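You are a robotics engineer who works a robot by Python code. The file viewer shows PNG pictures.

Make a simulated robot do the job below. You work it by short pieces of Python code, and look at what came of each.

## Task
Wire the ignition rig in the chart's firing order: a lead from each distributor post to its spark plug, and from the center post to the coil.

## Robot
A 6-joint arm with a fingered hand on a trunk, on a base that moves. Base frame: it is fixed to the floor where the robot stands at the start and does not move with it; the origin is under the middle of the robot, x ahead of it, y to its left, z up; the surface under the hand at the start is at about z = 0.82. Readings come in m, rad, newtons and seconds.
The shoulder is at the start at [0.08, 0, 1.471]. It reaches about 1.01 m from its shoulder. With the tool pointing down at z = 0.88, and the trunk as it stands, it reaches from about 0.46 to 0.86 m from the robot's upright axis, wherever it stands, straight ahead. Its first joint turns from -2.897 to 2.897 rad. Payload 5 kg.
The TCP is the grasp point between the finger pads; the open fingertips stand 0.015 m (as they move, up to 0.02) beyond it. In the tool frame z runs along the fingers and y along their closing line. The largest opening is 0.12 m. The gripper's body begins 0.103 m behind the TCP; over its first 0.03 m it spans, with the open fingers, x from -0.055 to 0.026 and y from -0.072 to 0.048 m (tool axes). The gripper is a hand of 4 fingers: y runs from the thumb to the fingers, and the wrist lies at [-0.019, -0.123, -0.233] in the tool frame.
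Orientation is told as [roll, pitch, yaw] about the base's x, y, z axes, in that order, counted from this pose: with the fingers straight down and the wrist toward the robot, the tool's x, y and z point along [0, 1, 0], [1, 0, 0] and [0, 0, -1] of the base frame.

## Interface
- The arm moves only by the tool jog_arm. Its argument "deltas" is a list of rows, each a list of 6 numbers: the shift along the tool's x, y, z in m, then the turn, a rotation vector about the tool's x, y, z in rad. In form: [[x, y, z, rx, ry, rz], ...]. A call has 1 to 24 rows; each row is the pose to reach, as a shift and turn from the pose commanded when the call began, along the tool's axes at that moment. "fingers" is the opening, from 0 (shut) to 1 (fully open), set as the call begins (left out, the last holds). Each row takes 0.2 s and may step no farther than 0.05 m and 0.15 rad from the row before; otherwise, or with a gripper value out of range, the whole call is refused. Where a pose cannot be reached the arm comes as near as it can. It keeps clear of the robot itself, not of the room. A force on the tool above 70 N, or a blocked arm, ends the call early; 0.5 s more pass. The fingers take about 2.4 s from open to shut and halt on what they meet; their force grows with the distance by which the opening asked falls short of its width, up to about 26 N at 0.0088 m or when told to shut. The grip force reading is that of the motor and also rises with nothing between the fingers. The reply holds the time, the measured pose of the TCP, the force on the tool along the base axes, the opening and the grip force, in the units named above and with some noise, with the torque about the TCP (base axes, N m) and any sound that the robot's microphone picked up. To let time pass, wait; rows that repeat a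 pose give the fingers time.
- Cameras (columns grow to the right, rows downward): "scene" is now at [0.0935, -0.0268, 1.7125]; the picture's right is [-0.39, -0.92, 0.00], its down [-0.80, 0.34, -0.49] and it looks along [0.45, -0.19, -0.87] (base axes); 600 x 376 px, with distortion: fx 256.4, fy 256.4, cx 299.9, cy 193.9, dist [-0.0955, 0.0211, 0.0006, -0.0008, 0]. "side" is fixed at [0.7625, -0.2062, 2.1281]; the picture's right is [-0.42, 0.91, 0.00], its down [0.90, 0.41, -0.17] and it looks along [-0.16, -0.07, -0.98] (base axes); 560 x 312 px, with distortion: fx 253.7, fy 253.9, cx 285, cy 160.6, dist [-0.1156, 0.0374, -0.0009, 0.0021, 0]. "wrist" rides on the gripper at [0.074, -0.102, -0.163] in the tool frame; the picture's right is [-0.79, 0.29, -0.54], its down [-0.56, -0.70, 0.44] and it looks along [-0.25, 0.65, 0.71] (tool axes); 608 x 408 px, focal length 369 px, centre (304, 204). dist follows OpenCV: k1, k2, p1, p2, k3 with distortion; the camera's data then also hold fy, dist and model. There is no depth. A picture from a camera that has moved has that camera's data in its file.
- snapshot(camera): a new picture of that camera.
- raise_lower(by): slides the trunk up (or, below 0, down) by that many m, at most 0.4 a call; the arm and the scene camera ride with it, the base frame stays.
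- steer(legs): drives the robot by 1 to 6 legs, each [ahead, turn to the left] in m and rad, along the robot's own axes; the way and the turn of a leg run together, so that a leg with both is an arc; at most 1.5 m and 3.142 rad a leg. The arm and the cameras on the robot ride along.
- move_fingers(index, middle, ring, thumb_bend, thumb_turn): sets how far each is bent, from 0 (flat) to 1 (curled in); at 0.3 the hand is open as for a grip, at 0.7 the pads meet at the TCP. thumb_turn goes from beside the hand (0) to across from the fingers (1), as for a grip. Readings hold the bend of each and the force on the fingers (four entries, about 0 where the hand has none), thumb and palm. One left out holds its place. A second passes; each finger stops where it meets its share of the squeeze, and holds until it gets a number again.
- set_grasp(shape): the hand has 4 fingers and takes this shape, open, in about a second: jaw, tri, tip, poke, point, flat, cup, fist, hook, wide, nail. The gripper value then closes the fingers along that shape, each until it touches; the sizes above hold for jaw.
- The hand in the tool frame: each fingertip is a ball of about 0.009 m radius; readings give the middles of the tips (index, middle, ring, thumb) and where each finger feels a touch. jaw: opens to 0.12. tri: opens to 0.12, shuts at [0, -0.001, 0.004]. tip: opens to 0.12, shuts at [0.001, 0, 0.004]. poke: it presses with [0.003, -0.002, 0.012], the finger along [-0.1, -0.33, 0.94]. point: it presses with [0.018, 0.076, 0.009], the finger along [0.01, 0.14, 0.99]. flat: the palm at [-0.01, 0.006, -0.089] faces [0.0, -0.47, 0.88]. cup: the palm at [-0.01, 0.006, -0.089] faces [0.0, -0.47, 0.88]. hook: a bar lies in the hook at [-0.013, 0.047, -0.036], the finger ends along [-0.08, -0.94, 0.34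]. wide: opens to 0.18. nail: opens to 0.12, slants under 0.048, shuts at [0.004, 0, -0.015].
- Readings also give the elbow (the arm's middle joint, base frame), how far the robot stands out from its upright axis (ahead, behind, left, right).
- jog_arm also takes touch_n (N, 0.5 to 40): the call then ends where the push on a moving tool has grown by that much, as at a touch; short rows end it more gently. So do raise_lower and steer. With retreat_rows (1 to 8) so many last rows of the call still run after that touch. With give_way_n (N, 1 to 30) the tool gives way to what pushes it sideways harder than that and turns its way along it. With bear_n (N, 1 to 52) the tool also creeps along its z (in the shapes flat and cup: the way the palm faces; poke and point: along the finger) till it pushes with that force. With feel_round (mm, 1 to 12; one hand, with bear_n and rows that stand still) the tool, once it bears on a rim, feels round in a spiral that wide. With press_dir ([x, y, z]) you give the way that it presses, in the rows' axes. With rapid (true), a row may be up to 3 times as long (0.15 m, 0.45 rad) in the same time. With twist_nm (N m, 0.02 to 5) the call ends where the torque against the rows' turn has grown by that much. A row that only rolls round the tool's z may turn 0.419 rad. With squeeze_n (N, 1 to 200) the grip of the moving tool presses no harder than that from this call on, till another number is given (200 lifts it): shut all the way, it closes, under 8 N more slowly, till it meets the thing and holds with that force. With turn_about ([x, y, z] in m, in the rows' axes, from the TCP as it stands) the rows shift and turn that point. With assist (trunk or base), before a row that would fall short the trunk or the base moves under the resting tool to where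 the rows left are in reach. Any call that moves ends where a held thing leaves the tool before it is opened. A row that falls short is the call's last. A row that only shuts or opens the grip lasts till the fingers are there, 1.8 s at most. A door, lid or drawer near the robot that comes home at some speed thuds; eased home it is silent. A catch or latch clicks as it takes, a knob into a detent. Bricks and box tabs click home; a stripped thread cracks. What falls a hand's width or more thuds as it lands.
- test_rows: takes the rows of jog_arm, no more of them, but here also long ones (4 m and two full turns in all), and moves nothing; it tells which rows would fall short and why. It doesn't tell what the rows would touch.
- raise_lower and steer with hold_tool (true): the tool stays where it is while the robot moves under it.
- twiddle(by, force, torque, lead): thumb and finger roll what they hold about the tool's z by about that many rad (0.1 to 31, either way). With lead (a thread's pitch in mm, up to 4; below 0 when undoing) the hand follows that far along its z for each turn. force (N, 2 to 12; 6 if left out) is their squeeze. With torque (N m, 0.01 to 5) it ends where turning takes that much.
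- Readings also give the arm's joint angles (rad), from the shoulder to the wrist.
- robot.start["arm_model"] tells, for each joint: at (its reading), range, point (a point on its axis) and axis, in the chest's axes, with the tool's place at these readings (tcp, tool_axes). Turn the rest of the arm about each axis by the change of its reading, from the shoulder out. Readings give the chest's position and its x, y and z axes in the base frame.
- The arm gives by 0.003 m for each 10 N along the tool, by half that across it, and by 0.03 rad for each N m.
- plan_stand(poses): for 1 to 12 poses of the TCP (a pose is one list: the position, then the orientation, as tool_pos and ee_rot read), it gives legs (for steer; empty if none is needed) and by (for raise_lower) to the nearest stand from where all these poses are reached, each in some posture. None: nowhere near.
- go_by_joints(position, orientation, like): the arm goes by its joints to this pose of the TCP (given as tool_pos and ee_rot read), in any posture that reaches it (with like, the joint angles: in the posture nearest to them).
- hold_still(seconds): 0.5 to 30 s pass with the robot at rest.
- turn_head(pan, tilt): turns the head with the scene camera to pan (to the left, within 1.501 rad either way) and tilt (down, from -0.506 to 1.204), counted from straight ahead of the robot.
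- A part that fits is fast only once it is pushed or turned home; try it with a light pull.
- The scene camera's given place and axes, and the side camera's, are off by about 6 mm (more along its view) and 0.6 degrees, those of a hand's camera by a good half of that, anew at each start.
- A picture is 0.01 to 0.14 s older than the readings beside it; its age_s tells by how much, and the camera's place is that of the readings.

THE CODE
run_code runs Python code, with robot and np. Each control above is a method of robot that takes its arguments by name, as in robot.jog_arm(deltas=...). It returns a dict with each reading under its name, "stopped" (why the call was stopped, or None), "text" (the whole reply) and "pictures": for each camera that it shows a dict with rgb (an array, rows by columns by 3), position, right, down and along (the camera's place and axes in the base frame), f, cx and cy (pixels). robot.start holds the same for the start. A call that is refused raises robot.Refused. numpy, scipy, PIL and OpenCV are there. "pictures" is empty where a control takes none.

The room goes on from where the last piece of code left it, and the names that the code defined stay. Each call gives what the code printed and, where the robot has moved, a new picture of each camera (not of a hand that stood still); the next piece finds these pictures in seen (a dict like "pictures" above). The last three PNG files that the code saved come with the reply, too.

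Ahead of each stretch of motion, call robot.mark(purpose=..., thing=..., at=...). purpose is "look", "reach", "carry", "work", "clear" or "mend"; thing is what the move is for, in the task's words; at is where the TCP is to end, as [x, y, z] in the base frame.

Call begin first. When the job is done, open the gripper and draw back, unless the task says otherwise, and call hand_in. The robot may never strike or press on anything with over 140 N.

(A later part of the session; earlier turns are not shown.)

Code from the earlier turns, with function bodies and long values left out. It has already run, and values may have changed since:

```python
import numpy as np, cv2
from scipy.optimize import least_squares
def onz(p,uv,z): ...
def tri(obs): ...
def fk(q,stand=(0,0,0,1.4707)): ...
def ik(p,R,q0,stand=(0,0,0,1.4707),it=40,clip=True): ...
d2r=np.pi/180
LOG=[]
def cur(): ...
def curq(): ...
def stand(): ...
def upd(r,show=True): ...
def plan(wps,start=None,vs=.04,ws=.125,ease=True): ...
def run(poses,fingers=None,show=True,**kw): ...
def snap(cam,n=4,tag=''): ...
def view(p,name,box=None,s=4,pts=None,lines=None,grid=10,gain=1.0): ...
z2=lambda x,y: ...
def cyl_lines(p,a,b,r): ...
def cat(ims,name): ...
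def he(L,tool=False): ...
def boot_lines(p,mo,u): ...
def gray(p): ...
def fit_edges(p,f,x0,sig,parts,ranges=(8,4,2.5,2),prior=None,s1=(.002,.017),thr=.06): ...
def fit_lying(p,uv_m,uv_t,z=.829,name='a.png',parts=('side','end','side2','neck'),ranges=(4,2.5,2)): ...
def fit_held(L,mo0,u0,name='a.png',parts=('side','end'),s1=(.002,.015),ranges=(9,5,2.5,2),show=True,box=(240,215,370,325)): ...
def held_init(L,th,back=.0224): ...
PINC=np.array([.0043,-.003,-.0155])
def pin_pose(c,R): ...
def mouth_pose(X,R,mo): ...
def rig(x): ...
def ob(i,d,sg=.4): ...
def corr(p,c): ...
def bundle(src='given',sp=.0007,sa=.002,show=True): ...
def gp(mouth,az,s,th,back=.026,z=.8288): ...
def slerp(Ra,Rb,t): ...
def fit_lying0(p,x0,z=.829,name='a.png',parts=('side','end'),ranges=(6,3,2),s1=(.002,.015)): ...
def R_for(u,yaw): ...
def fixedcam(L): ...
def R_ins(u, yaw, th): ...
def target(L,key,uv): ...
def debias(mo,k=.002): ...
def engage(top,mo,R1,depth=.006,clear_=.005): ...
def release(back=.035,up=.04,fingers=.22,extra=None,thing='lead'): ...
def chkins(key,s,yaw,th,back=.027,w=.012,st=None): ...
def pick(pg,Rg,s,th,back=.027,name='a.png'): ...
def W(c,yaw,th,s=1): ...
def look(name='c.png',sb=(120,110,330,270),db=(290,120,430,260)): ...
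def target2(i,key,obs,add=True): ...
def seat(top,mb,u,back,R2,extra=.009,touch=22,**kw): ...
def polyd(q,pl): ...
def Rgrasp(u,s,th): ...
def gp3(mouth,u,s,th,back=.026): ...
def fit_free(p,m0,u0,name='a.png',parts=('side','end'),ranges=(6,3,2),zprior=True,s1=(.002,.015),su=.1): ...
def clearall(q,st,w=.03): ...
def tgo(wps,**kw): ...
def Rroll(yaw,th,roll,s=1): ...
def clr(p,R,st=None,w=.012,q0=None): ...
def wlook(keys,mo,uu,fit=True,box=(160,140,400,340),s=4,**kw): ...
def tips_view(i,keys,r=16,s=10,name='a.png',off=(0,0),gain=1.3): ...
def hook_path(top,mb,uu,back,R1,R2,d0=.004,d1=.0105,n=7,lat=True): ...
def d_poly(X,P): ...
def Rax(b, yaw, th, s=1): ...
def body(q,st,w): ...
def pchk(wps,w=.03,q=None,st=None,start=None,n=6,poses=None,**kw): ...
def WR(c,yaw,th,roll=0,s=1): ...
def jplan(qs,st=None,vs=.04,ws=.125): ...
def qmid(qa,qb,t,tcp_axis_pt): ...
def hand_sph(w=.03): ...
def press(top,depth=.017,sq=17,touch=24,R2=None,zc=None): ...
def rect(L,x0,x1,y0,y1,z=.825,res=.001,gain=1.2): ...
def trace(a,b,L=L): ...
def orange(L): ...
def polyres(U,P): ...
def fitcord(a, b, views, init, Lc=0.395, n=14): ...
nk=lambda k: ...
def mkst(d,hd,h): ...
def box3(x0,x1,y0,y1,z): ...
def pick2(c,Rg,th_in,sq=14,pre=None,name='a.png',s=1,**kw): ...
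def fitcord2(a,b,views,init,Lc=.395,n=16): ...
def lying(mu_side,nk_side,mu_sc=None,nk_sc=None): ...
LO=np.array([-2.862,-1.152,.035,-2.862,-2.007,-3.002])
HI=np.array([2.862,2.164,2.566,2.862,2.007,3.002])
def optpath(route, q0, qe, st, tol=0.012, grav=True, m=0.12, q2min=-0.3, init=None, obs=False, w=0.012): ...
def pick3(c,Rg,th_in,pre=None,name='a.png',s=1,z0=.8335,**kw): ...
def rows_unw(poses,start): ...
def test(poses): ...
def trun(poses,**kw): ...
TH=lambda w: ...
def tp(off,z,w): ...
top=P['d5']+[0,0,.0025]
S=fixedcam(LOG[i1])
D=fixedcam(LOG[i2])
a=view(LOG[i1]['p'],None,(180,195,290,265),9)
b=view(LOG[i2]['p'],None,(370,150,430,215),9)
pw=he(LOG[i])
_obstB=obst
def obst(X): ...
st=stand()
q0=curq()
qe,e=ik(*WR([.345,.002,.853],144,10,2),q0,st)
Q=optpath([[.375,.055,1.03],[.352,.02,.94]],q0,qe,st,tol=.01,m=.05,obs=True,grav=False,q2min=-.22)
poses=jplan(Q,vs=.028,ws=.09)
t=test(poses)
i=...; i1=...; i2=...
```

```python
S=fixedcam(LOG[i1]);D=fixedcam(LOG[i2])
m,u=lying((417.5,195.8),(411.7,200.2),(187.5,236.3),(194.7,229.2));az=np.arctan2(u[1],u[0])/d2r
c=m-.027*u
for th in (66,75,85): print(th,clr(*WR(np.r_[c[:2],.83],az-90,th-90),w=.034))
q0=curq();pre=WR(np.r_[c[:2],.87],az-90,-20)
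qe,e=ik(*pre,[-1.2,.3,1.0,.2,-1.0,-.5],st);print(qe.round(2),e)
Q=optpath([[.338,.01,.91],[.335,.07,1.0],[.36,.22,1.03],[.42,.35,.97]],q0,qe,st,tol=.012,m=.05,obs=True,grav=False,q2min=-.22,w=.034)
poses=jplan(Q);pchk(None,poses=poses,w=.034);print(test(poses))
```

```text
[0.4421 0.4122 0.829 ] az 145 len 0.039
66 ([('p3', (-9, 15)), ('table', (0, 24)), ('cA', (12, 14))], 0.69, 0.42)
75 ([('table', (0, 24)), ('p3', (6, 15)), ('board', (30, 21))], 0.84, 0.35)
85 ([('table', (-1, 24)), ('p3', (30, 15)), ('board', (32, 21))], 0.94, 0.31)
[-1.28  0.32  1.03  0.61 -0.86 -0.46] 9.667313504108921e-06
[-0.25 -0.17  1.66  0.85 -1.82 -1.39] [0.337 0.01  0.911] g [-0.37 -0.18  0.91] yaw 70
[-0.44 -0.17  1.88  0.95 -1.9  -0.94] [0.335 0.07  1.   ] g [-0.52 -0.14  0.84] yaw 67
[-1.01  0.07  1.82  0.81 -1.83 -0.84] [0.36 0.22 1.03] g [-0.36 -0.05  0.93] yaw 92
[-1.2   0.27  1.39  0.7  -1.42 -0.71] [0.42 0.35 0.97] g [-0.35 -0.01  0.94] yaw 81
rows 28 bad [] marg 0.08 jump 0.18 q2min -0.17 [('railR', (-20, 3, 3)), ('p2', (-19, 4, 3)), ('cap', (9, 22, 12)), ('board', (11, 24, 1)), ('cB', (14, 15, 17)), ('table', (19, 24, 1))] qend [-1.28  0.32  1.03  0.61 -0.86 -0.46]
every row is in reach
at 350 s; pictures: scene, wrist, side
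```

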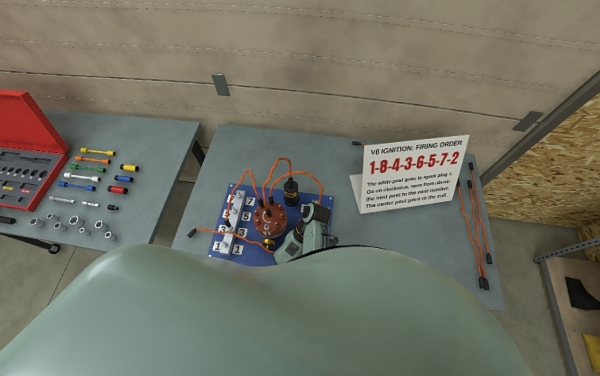

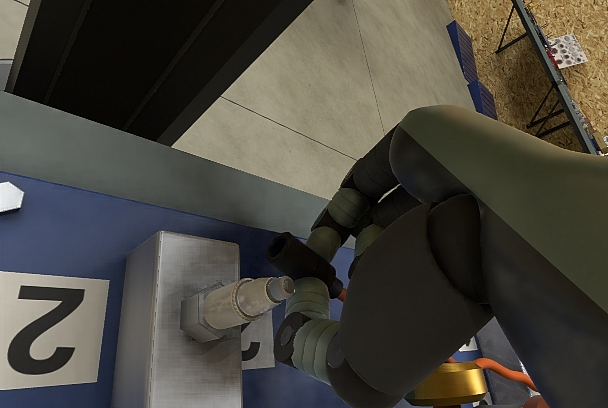

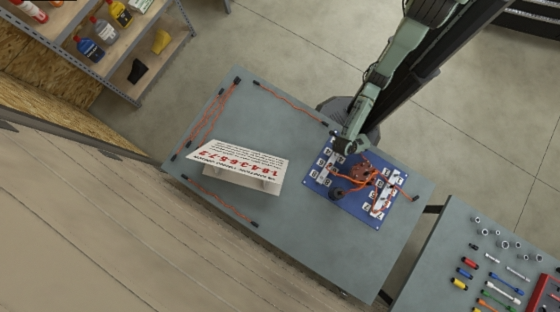

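```python
pre=WR(np.r_[c[:2],.868],az-90,-12)
qe,e=ik(*pre,qe,st)
qa,e=ik(*WR([.343,.008,.925],136,14,6),q0,st);print(qa.round(2),e)
Q=[q0]+optpath([[.335,.07,1.0],[.35,.22,1.03],[.41,.35,.97]],qa,qe,st,tol=.015,m=.05,obs=True,grav=False,q2min=-.22,w=.034)
poses=jplan(Q);pchk(None,poses=poses,w=.034);t=test(poses);print(t)
```

```text
[-0.46 -0.11  1.76  0.69 -2.01 -2.38] 0.02956305989217639
[-0.64 -0.2   2.08  0.76 -1.96 -1.73] [0.335 0.07  1.   ] g [ 0.12 -0.06  0.99] yaw 115
[-1.02 -0.07  1.99  0.81 -1.68 -1.19] [0.35 0.22 1.03] g [ 0.   -0.17  0.99] yaw 103
[-1.24  0.13  1.58  0.65 -1.25 -0.76] [0.41 0.35 0.97] g [-0.17 -0.13  0.98] yaw 79
rows 18 bad [] marg 0.0 jump 0.23 q2min -0.2 [('railR', (20, 3, 0)), ('brass', (21, 22, 0)), ('p2', (24, 21, 0)), ('board', (34, 24, 0)), ('p4', (34, 21, 0)), ('cap', (34, 11, 0))] qend [-1.34  0.29  1.1   0.42 -0.83 -0.36]
every row is in reach
at 352 s; pictures: scene, wrist, side
```

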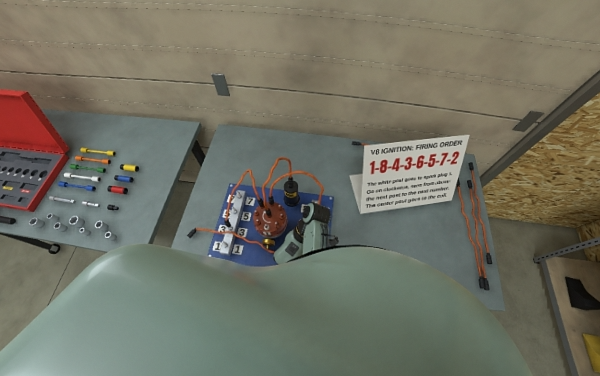

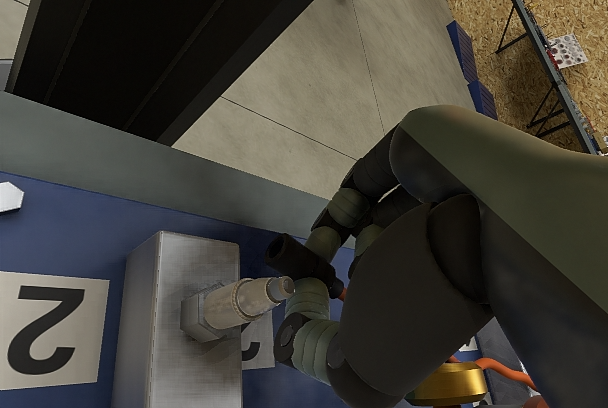

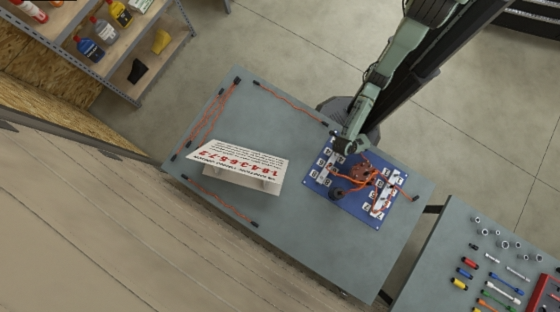

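```python
Q[1]=Q[1].copy();Q[1][4]=-1.95
poses=jplan(Q);pchk(None,poses=poses,w=.034)
robot.mark(purpose='clear',thing='stiff end of lead 5',at=poses[2][0].round(3).tolist())
r=upd(robot.jog_arm(deltas=[[0]*6],fingers=.28))
robot.mark(purpose='reach',thing='limp end of lead 5',at=poses[-1][0].round(3).tolist())
r=trun(poses)
iw=snap('wrist',2);view(LOG[iw]['p'],'b.png',None,1.6,grid=40)
i1,i2=look('c.png',sb=(160,160,340,290),db=(320,110,450,230))
```

```text
rows 18 bad [] marg 0.05 jump 0.23 q2min -0.19 [('brass', (17, 22, 0)), ('railR', (19, 3, 0)), ('p2', (26, 21, 0)), ('cap', (27, 22, 2)), ('board', (29, 24, 0)), ('p4', (32, 21, 0))] qend [-1.34  0.29  1.1   0.42 -0.83 -0.36]
t 354.3 stop None p [0.3462, 0.0094, 0.8361] e [-0.175, -0.03, 2.507] F [1.0, -0.5, -0.4] w 0.0334 g 0.0 q [-0.543, -0.068, 0.0, 1.525, 0.513, -1.937, -2.555] h 1.5517
   | mean force: [0.15, 0.03, -0.22]
   | joints allow a turn about the tool's z of: [1.047, -0.349]
t 358.3 stop None p [0.4669, 0.4009, 0.8533] e [0.215, 0.0, 0.967] F [0.0, -0.2, 1.0] w 0.0334 g 0.0 q [-1.339, 0.297, 0.0, 1.098, 0.424, -0.831, -0.356] h 1.5517
   | joints allow a turn about the tool's z of: [1.745, -0.873]
at 358 s; pictures: scene, wrist, side, b.png, c.png
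```

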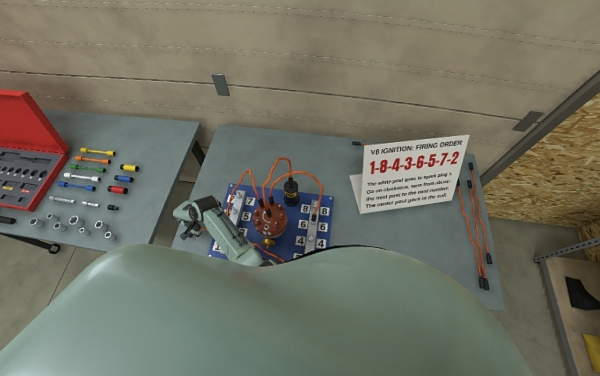

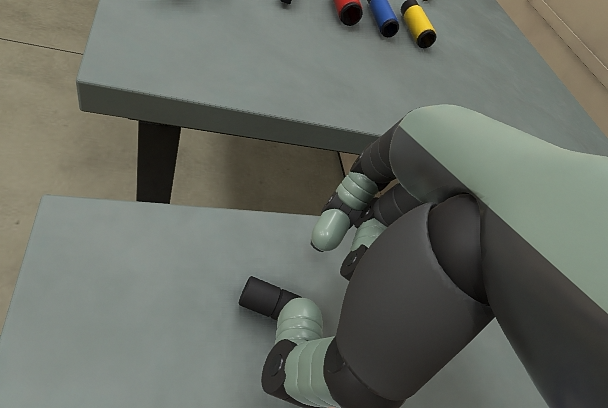

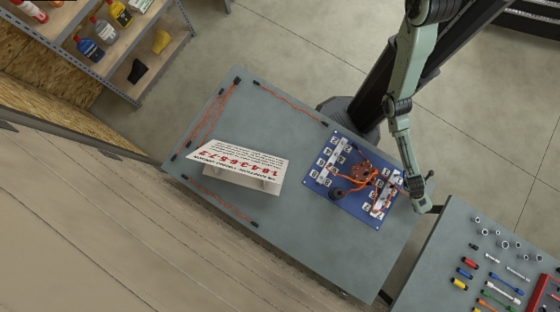

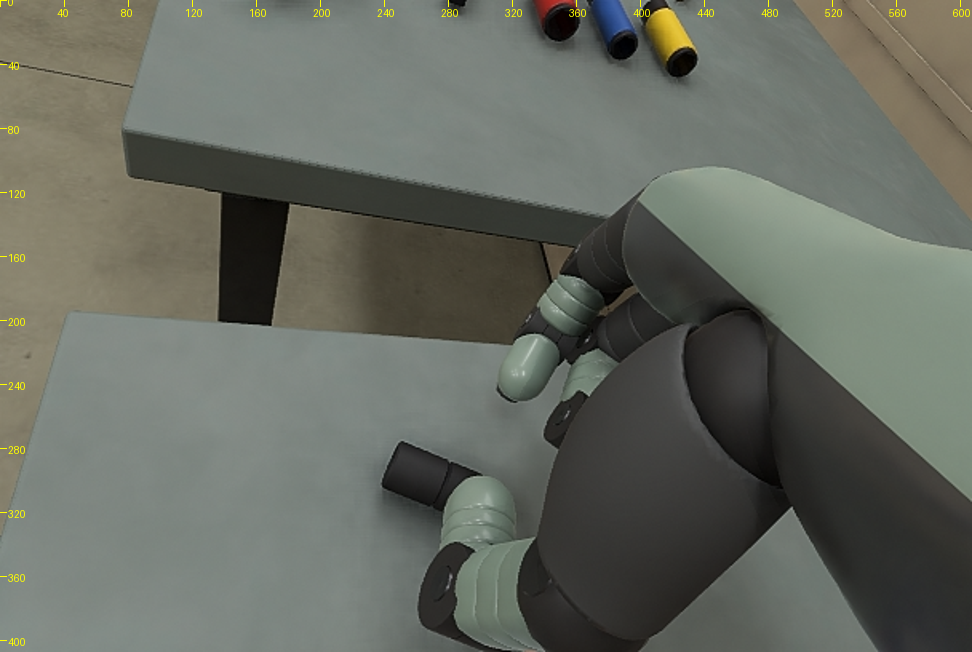

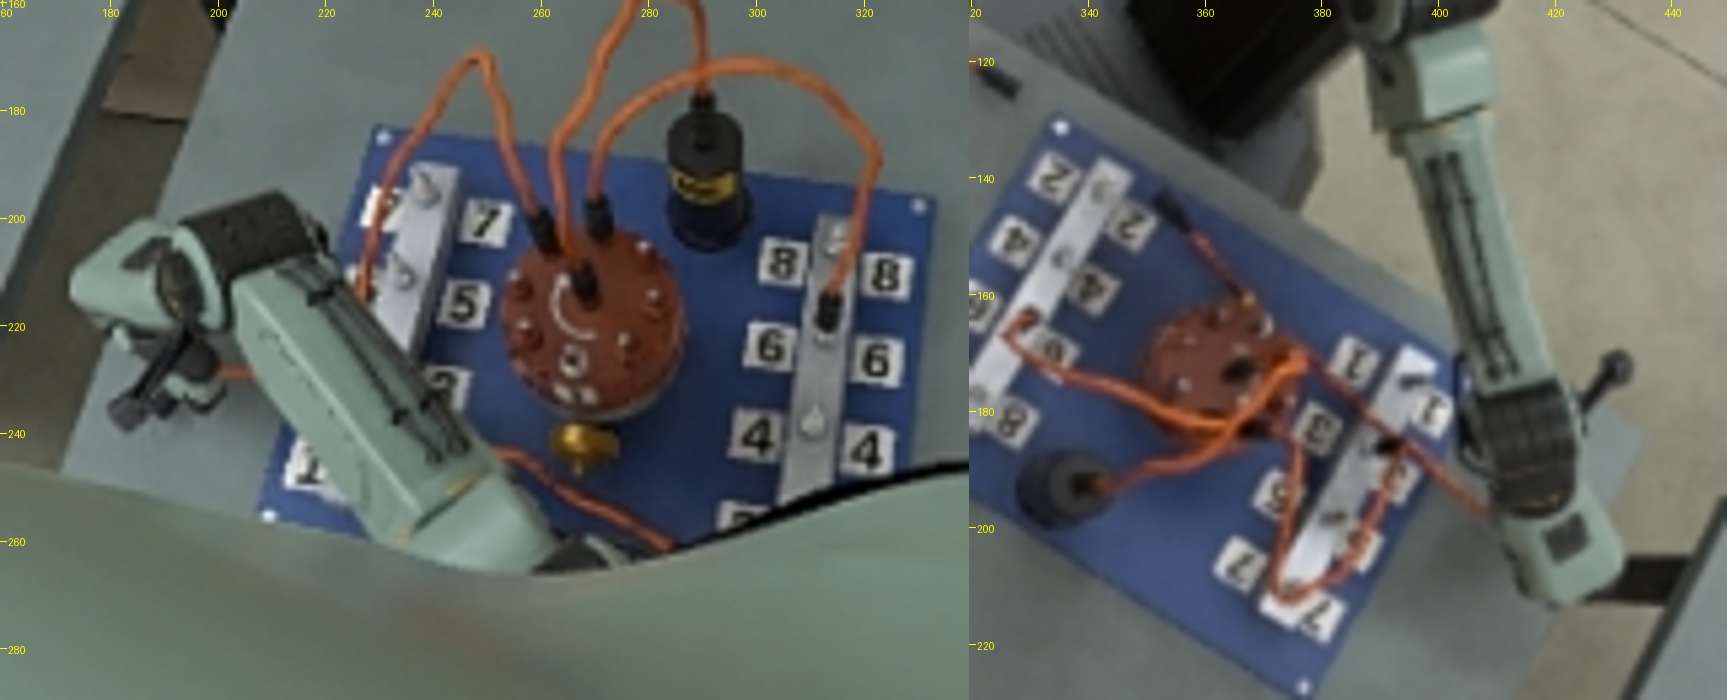

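```python
m,u=fit_free(he(LOG[iw]),m,u,'b.png',ranges=(16,8,4,2))
az=np.arctan2(u[1],u[0])/d2r
def pick4(c,Rg,th_in,pre=None,name='a.png',s=1,z0=.8335,sq=12,bear=3.5,**kw):
    c=np.array(c,float);p,R=cur()
    ps=[]
    if (p+R@PINC)[2]>z0+.012:
        r=run(plan(([pre] if pre else [])+[pin_pose(np.r_[c[:2],z0+.003],Rg)],vs=.012,ws=.06,ease=False),show=False)
    r=run([pin_pose(np.r_[c[:2],z],Rg) for z in (z0,z0-.0025,z0-.005,z0-.0075)],touch_n=2.5,show=False)
    p,R=cur();t=p+np.array(r['fingertips'])@R.T;print('touch',bool(r['stopped']),t[[0,3]].round(4).tolist(),'F',r['wrist_force'],r['touch'])
    r=upd(robot.jog_arm(deltas=[[0]*6]*5,fingers=0,squeeze_n=sq,bear_n=bear,press_dir=(R.T@[0,0,-1]).tolist()))
    i=snap('wrist',1,'picked')
    return fit_held(LOG[i],*held_init(LOG[i],s*th_in*d2r,.026),name,ranges=(10,5,2.5,2),**kw)[:2]
Rg=Rroll(az-90,76-90,2)
print(clr(*pin_pose(np.r_[(m-.027*u)[:2],.83],Rg),w=.034))
mo,uu=pick4(m-.027*u,Rg,76)
```

```text
mouth [0.4417 0.4106 0.8287] az 149.3 pitch -0.9 (25, 25, 0.14)
([('table', (0, 24)), ('p3', (2, 15)), ('board', (27, 21))], 0.82, 0.36)
touch True [[0.4794, 0.4202, 0.8309], [0.4532, 0.374, 0.8316]] F [-0.2, 0.1, 0.1] [None, None, None, [-0.0031, -0.0292, -0.0071]]
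t 363.3 stop None p [0.4673, 0.3984, 0.8131] e [0.244, -0.034, 1.034] F [-1.5, -0.2, 2.8] w 0.0108 g 11.8 q [-1.304, 0.361, 0.0, 0.855, 0.639, -0.707, -0.639] h 1.5517
   | mean force: [-0.74, -0.56, 3.61]
   | touch: [[0.0051, 0.0062, -0.0154], -, -, [0.0027, -0.0118, -0.0163]]
   | joints allow a turn about the tool's z of: [1.571, -0.349]
held mouth [ 0.0302 -0.0041 -0.007 ] u [ 0.9726 -0.0542  0.2261] th 76.9 uy -3.1 back 0.0276 off [-0.0007  0.0002  0.0031] (25, 25, 0.12)
at 363 s; pictures: scene, wrist, side, b.png, a.png
```

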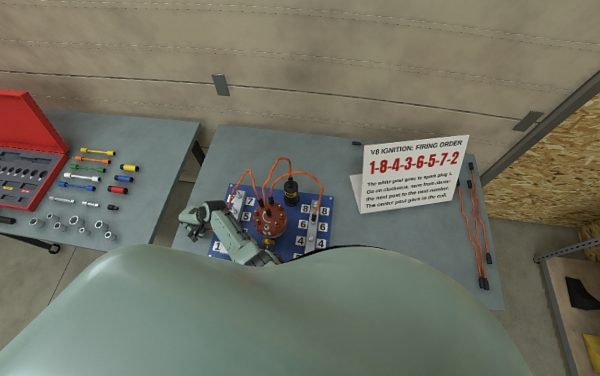

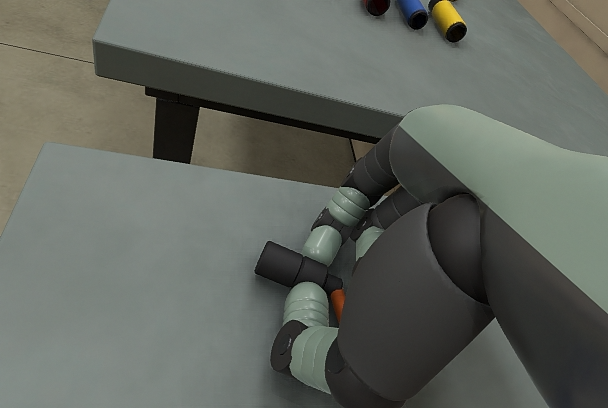

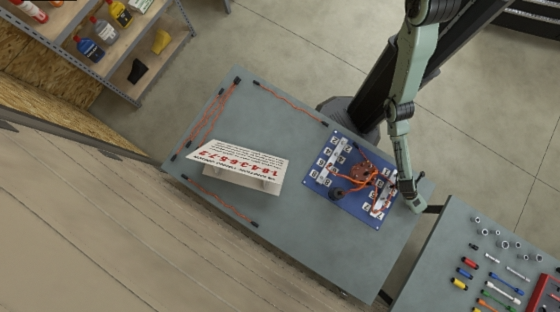

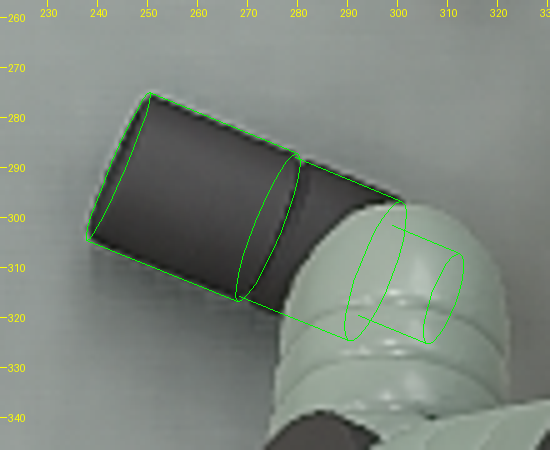

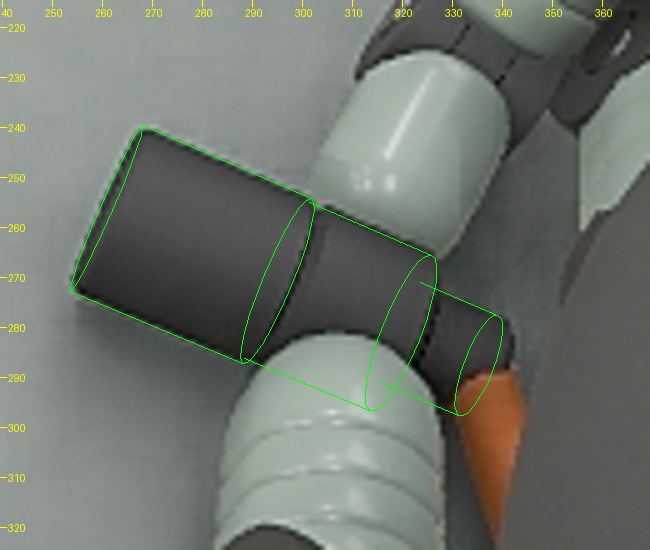

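```python
def opt2(route,q0,qe,st,bz,tol=.012,m=.08,q2min=-.25,init=None,w=.012,u=None,clear=.025,gy=.5,baz=None,show=True):
    # route: pinch points; bz: (lo,hi) for the boot axis' z at each; qe may be None (free end)
    u=uu if u is None else u
    n=len(route);route=np.array(route,float);tol=np.broadcast_to(tol,(n,))
    Q0=np.array(init) if init is not None else np.array([q0+((qe if qe is not None else q0)-q0)*t for t in np.linspace(0,1,n+2)[1:-1]])
    def res(x):
        Q=np.vstack([q0,x.reshape(n,6)]+([qe] if qe is not None else []));e=[(np.diff(Q,axis=0)*[1,1,1,1,1,.7]).ravel()/.5,np.diff(Q,2,axis=0).ravel()/.6]
        for k in range(n):
            p,R=fk(Q[k+1],st)[:2];e.append((p+R@PINC-route[k])/tol[k]*3);b=R@u
            if bz is not None and bz[k] is not None: e.append([max(0,bz[k][0]-b[2])*30,max(0,b[2]-bz[k][1])*30,max(0,abs(R[2,1])-gy)*30,max(0,.05+R[2,2])*20])
            if baz is not None and baz[k] is not None:
                a=np.arctan2(R[1,1],R[0,1])/d2r;e.append([max(0,abs((a-baz[k][0]+180)%360-180)-baz[k][1])*.4])
            X,rad=body(Q[k+1],st,w);e.append([max(0,clear-min((v-rad).min() for v in obst(X).values()))*400])
        return np.concatenate(e)
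    lo=np.tile(np.maximum(LO+m,[-9,q2min,-9,-9,-9,-9]),n);hi=np.tile(HI-m,n)
    r=least_squares(res,np.clip(Q0.ravel(),lo+1e-4,hi-1e-4),bounds=(lo,hi),max_nfev=60);Q=r.x.reshape(n,6)
    if show:
      for k in range(n):
        p,R=fk(Q[k],st)[:2];print(Q[k].round(2),(p+R@PINC).round(3),'boot',(R@u).round(2),'g',(-R[2]).round(2),'yaw',round(np.arctan2(R[1,1],R[0,1])/d2r))
    return [q0]+list(Q)+([qe] if qe is not None else [])
S=fixedcam(LOG[i1]);D=fixedcam(LOG[i2]);print('nose',tri([(S,(266.3,247)),(D,(368,160.8))]),'tail',onz(D,(352.5,143.5),.837),onz(D,(357,149),.837))
st=stand();q0=curq();p,R=cur()
qa,e=ik(p+[0,0,.03],R,q0,st)
qe,e=ik(*mouth_pose(top+[0,0,.013],Rroll(141,67,0),mo),[-0.31,0.1,1.52,1.25,-1.9,-2.9],st);print(qe.round(2),e)
route=[[.44,.37,.96],[.39,.31,1.10],[.385,.31,1.22],[.43,.41,1.29],[.425,.33,1.24],[.41,.19,1.18],[.41,.08,1.11],[.46,.035,1.07]]
bz=[(-.1,.3),(-.1,.4),(0,.4),(0,.4),(-.05,.4),(-.4,.3),(-.7,0),(-1,-.5)]
Q=[q0]+opt2(route,qa,qe,st,bz,baz=[None]*5+[(140,30),(135,25),None],m=.06)
poses=jplan(Q[:6],vs=.035,ws=.1);pchk(None,poses=poses,w=.012);print(test(poses))
```

```text
nose (array([0.3923, 0.0894, 0.8735]), [0.0004917229067595831, 0.0004917229067595803]) tail [ 0.3301 -0.0117  0.837 ] [0.3475 0.0211 0.837 ]
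[-0.31  0.07  1.57  1.26 -1.88 -2.92] 4.5155283067129943e-07
[-1.17  0.25  1.32  0.8  -1.2  -0.53] [0.44 0.37 0.96] boot [-0.89  0.37  0.28] g [-0.5  -0.07  0.86] yaw 63
[-1.04  0.19  1.69  1.07 -1.64 -0.5 ] [0.39 0.31 1.1 ] boot [-0.91  0.08  0.4 ] g [-0.6  -0.22  0.77] yaw 76
[-1.04  0.3   1.88  1.22 -1.8  -0.49] [0.385 0.31  1.22 ] boot [-0.96 -0.15  0.23] g [-0.45 -0.39  0.8 ] yaw 89
[-1.17  0.5   1.77  1.13 -1.63 -0.57] [0.43 0.41 1.29] boot [-0.99 -0.15  0.02] g [-0.24 -0.5   0.83] yaw 94
[-1.04  0.37  1.85  1.21 -1.73 -0.75] [0.425 0.33  1.24 ] boot [-0.98 -0.2  -0.05] g [-0.17 -0.5   0.85] yaw 100
[-0.74  0.14  2.01  1.3  -1.9  -1.13] [0.41 0.19 1.18] boot [-0.93 -0.23 -0.28] g [ 0.06 -0.5   0.86] yaw 110
[-0.4  -0.05  2.    1.33 -1.95 -1.63] [0.41 0.08 1.11] boot [-0.85 -0.1  -0.52] g [ 0.32 -0.5   0.81] yaw 112
[-0.28 -0.01  1.83  1.3  -1.94 -2.25] [0.46  0.035 1.07 ] boot [-0.53 -0.13 -0.84] g [ 0.69 -0.32  0.65] yaw 127
rows 18 bad [] marg 0.21 jump 0.14 q2min 0.19 [('p3', (17, 14, 0)), ('table', (19, 24, 0)), ('cB', (20, 15, 7)), ('cA', (40, 14, 0)), ('board', (47, 3, 0)), ('d3', (61, 15, 4))] qend [-1.17  0.5   1.77  1.13 -1.63 -0.57]
every row is in reach
at 363 s; pictures: scene, wrist, side
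```

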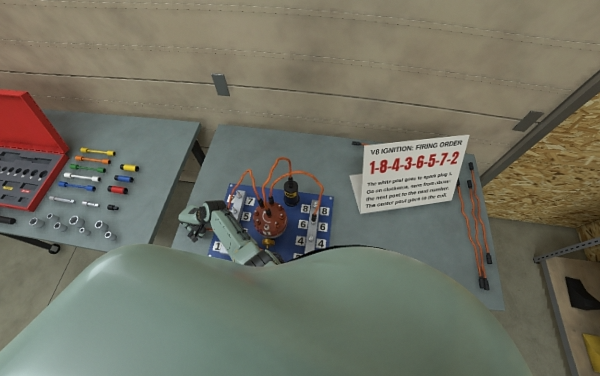

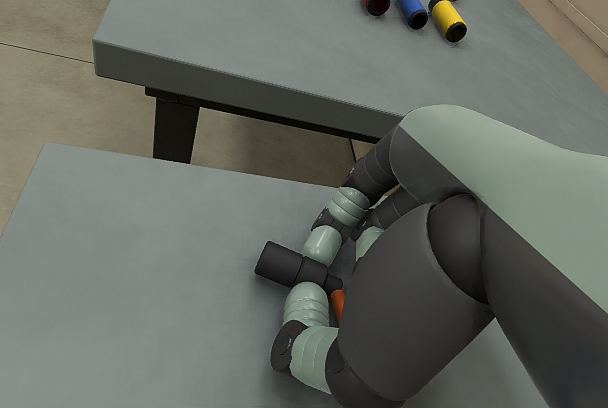

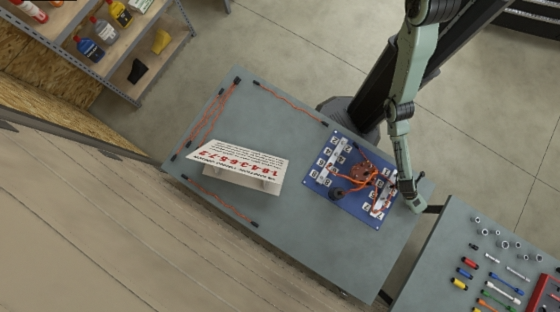

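```python
robot.mark(purpose='carry',thing='lead 5 to its distributor post',at=mouth_pose(top,Rroll(141,67,0),mo)[0].round(3).tolist())
p,R=cur();poses=[(p+[0,0,z],R) for z in (.004,.012)]+jplan([qa]+Q[2:6],vs=.032,ws=.1)
poses.insert(2,(p+[0,0,.028],R))
r=run(poses)
i=snap('wrist',1);mo,uu,im=fit_held(LOG[i],mo,uu,'a.png')
i1,i2=look('c.png',sb=(80,120,320,290),db=(330,110,500,250))
```

```text
t 368.0 stop None p [0.4283, 0.4222, 1.2753] e [0.287, -0.525, 1.64] F [-0.1, -0.6, 0.1] w 0.01 g 11.9 q [-1.173, 0.501, 0.0, 1.773, 1.127, -1.625, -0.565] h 1.5517
   | touch: [[0.005, 0.0064, -0.0152], -, -, [0.0025, -0.0105, -0.0168]]
   | joints allow a turn about the tool's z of: [1.571, -0.873]
held mouth [ 0.03   -0.0045 -0.0068] u [ 0.9749 -0.0826  0.2068] th 78.0 uy -4.7 back 0.0268 off [-0.0008  0.0004  0.0038] (25, 25, 0.07)
at 369 s; pictures: scene, wrist, side, a.png, c.png
```

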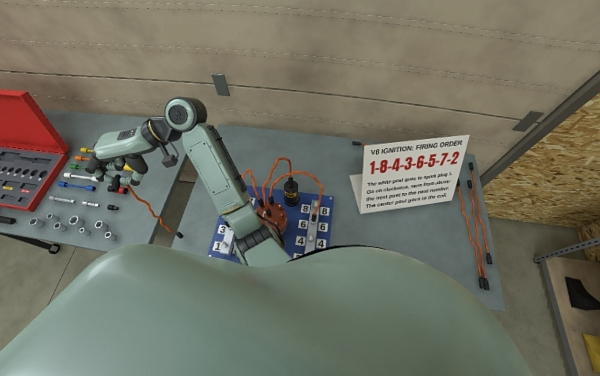

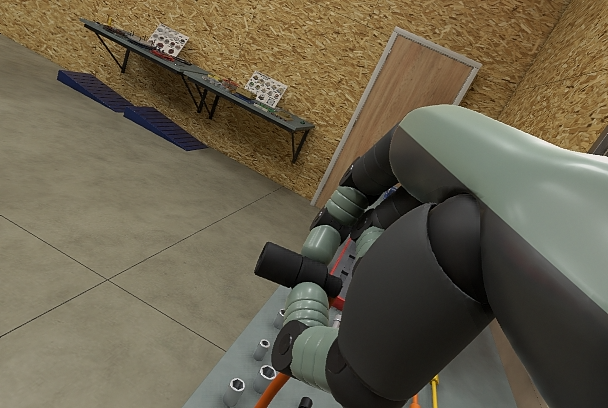

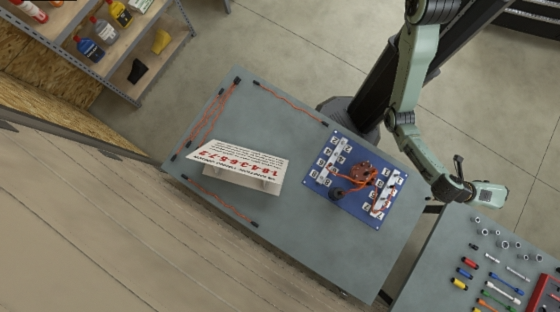

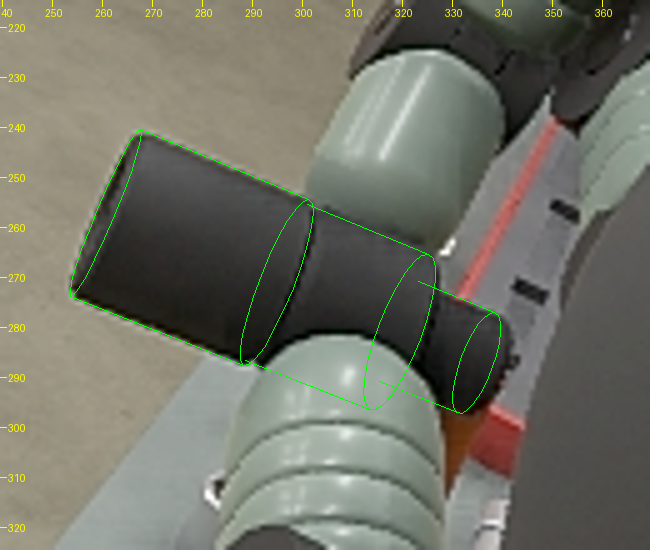

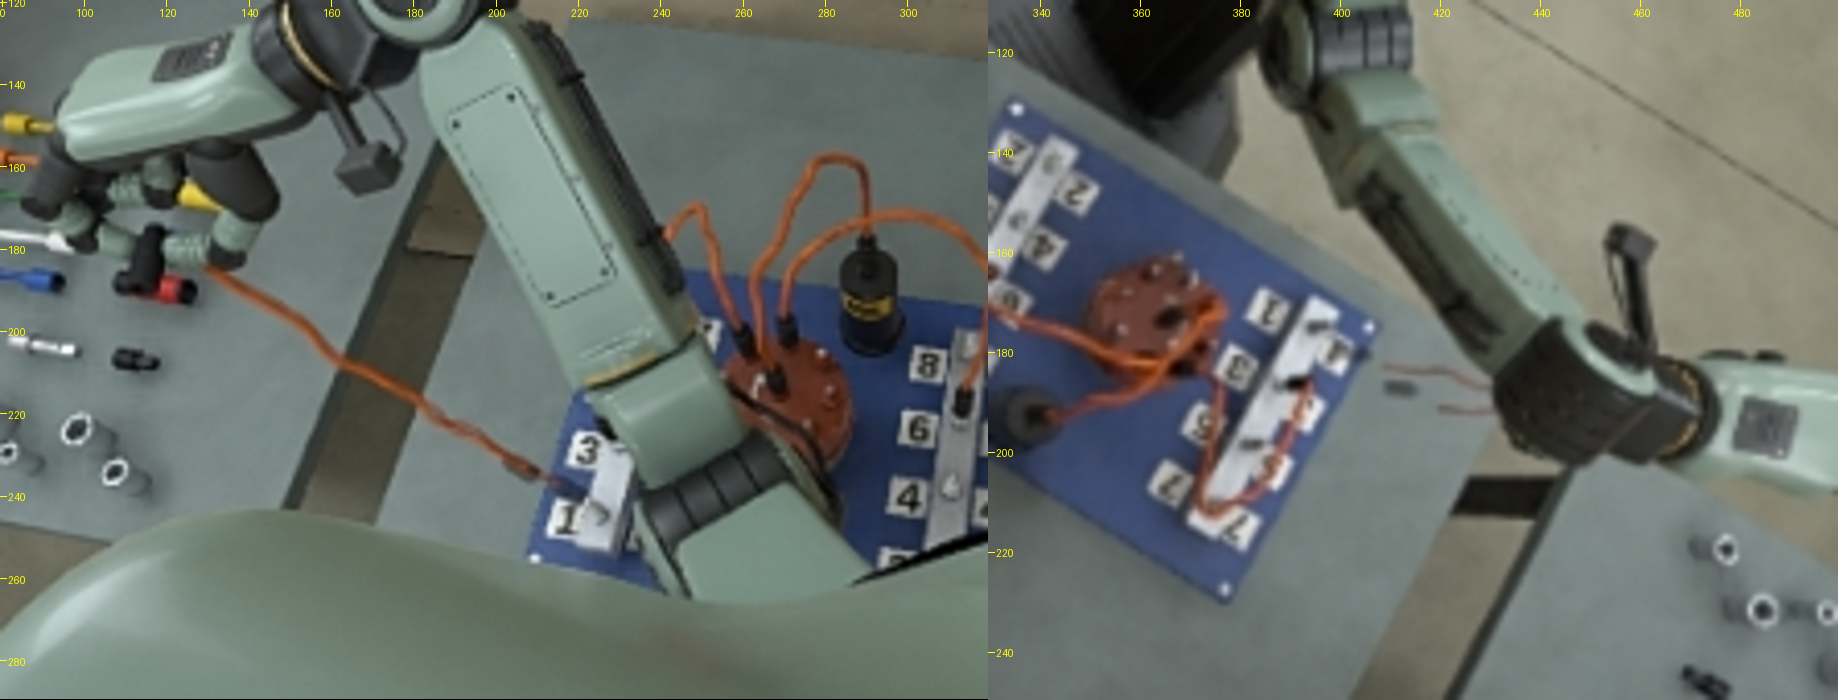

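```python
ims=[]
for k in range(5):
    r=robot.snapshot(camera='scene');p=r['pictures']['scene'];print(r['t'],end=' ')
    ims.append(view(p,None,(110,170,240,260),3,grid=20))
cat(ims[:4],'a.png')
```

```text
Traceback (most recent call last):
  File "code204", line 3, in <module>
    r=robot.snapshot(camera='scene');p=r['pictures']['scene'];print(r['t'],end=' ')
                                                                    ~^^^^^
KeyError: 't'
at 371 s; pictures: none, as the robot has not moved
```

```python
ims=[]
for k in range(4):
    r=robot.snapshot(camera='scene');p=r['pictures']['scene'];print(r['text'][:60].replace('\n',' '))
    ims.append(view(p,None,(110,170,240,260),3,grid=20))
cat(ims[:4],'a.png')
```

```text
taken
taken
taken
taken
at 374 s; pictures: a.png
```

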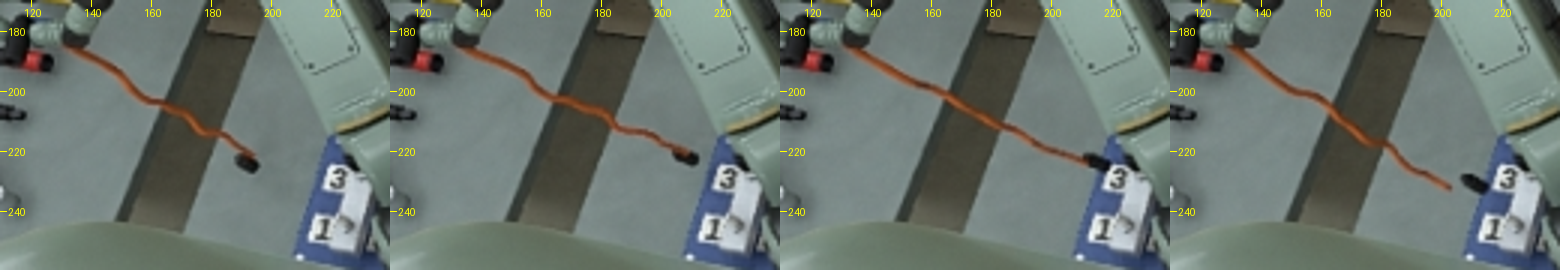

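```python
q0=curq();p,R=cur()
ps=[(p+np.array([0,-.012,-.036])*k,R) for k in np.linspace(0,1,13)[1:]]
qa,e=ik(*ps[-1],q0,st)
route=[[.425,.32,1.235],[.41,.19,1.17],[.41,.085,1.105],[.46,.035,1.068]]
bz=[(-.1,.4),(-.45,.3),(-.75,0),(-1,-.5)]
Q2=opt2(route,qa,qe,st,bz,baz=[None,(140,28),(135,18),None],m=.06,init=Q[6:10])
pp=jplan(Q2,vs=.03,ws=.09);pchk(None,poses=ps+pp,w=.012);print(test(ps+pp))
k=int(np.argmin([np.linalg.norm(a+b@PINC-[.41,.12,1.125]) for a,b in pp]));print(k,len(pp))
r=run(ps+pp[:k+1])
i=snap('wrist',1);mo,uu,im=fit_held(LOG[i],mo,uu,'a.png')
i1,i2=look('c.png',sb=(140,140,340,290),db=(330,110,470,250))
```

```text
[-1.02  0.35  1.87  1.21 -1.75 -0.81] [0.425 0.32  1.235] boot [-0.96 -0.26 -0.1 ] g [-0.12 -0.5   0.86] yaw 103
[-0.74  0.13  2.    1.3  -1.9  -1.2 ] [0.41 0.19 1.17] boot [-0.91 -0.28 -0.32] g [ 0.1  -0.5   0.86] yaw 112
[-0.41 -0.05  1.98  1.33 -1.95 -1.72] [0.41  0.085 1.105] boot [-0.8  -0.16 -0.57] g [ 0.38 -0.48  0.79] yaw 117
[-0.28 -0.01  1.82  1.3  -1.94 -2.3 ] [0.46  0.035 1.068] boot [-0.49 -0.17 -0.86] g [ 0.72 -0.29  0.63] yaw 129
rows 36 bad [] marg 0.06 jump 0.13 q2min -0.05 [('dc', (7, 23, 35)), ('cB', (9, 22, 35)), ('d6', (18, 24, 35)), ('cC', (22, 24, 35)), ('d5', (31, 24, 35)), ('d7', (38, 0, 35))] qend [-0.31  0.07  1.57  1.26 -1.88 -2.92]
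every row is in reach
10 24
t 381.6 stop None p [0.4099, 0.134, 1.1147] e [-0.281, -0.535, 1.988] F [-0.5, -1.1, -1.1] w 0.01 g 11.7 q [-0.536, 0.002, 0.0, 1.99, 1.323, -1.93, -1.499] h 1.5522
   | touch: [[0.0049, 0.0061, -0.0143], -, -, [0.0035, -0.0108, -0.0157]]
   | joints allow a turn about the tool's z of: [0.873, -0.175]
held mouth [ 0.0299 -0.0039 -0.0064] u [ 0.9745 -0.0512  0.2184] th 77.4 uy -2.9 back 0.0275 off [-0.0008  0.0002  0.0035] (25, 25, 0.09)
at 382 s; pictures: scene, wrist, side, a.png, c.png
```

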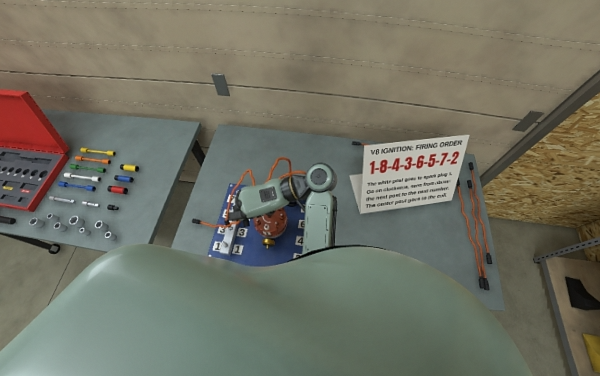

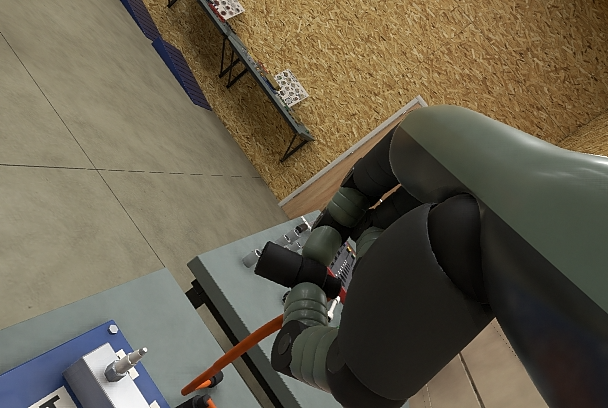

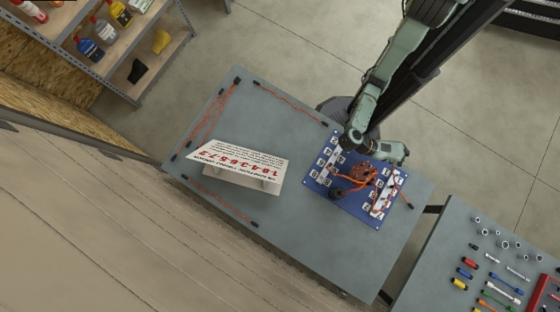

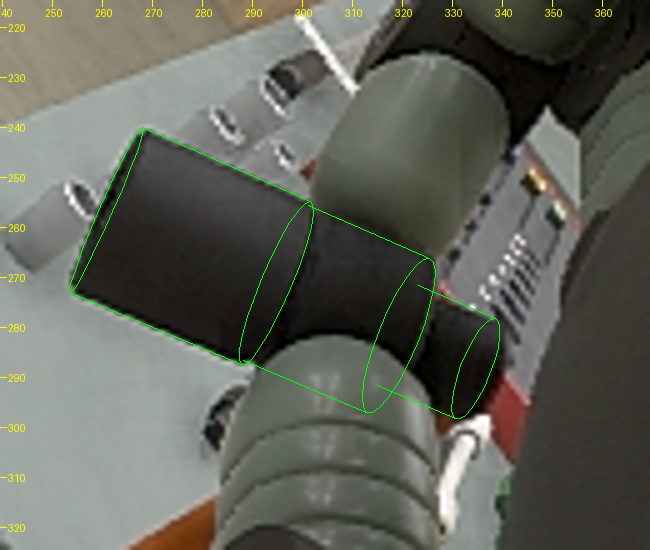

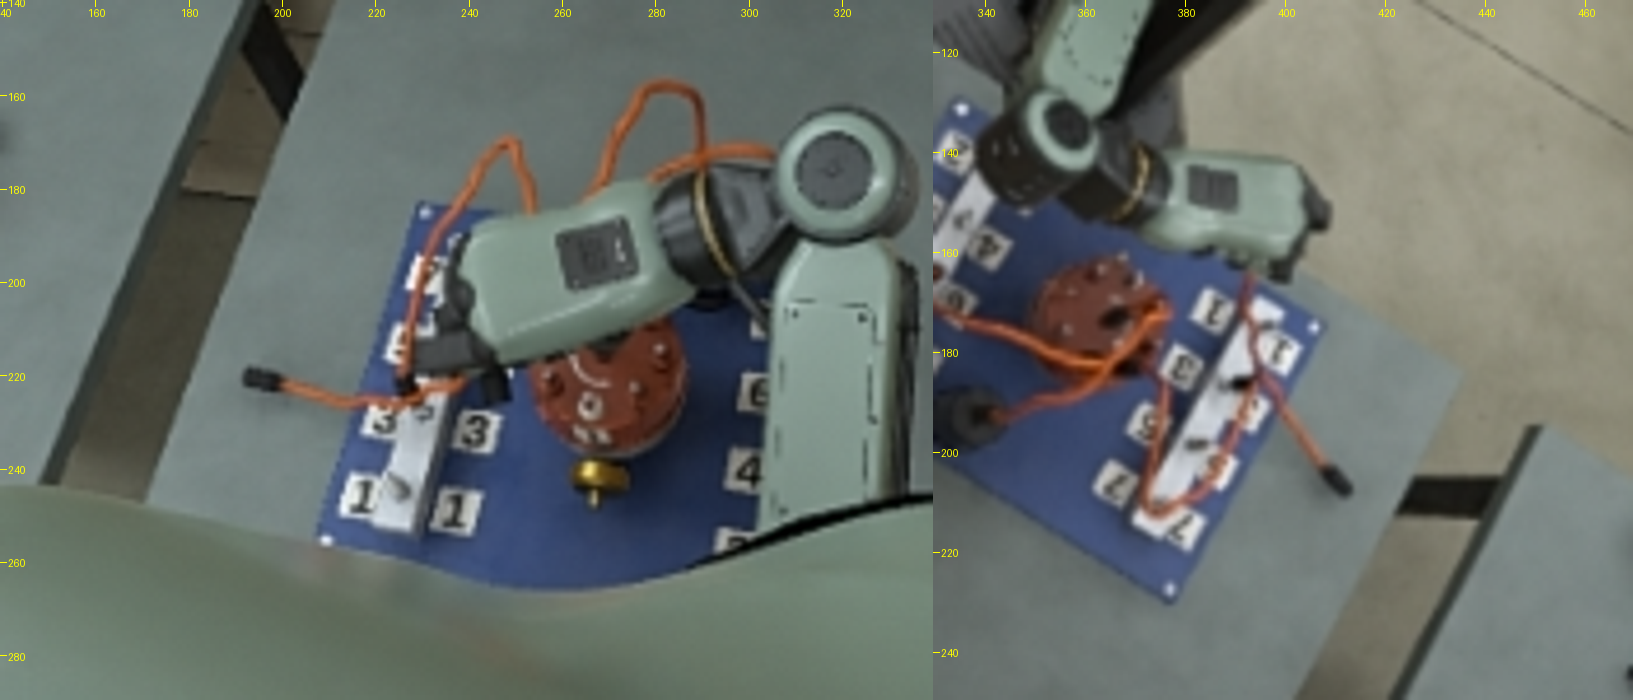

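```python
r=trun(pp[k+1:])
i,mo,uu=wlook(['d5','d7','d2','d1','d8','d4'],mo,uu)
i1,i2=look('c.png',sb=(140,140,340,290),db=(330,110,470,250))
```

```text
t 385.1 stop None p [0.5188, 0.0527, 1.0239] e [-1.164, 0.0, 2.46] F [-1.8, -0.7, 2.2] w 0.0101 g 12.2 q [-0.307, 0.07, 0.0, 1.573, 1.253, -1.88, -2.915] h 1.5522
   | touch: [[0.0051, 0.0057, -0.0155], -, -, [0.0041, -0.0102, -0.0158]]
   | joints allow a turn about the tool's z of: [2.094, 0.0]
held mouth [ 0.0314 -0.0002 -0.007 ] u [0.9823 0.0957 0.1609] th 80.7 uy 5.5 back 0.0279 off [-0.0007  0.0001  0.0044] (22, 25, 0.16)
{'d5': (231.7, 244.3), 'd7': (251.4, 180.7), 'd2': (276.4, 132.3), 'd1': (287.0, 132.3), 'd8': (282.0, 165.6), 'd4': (267.5, 210.4)}
at 385 s; pictures: scene, wrist, side, b.png, a.png, c.png
```

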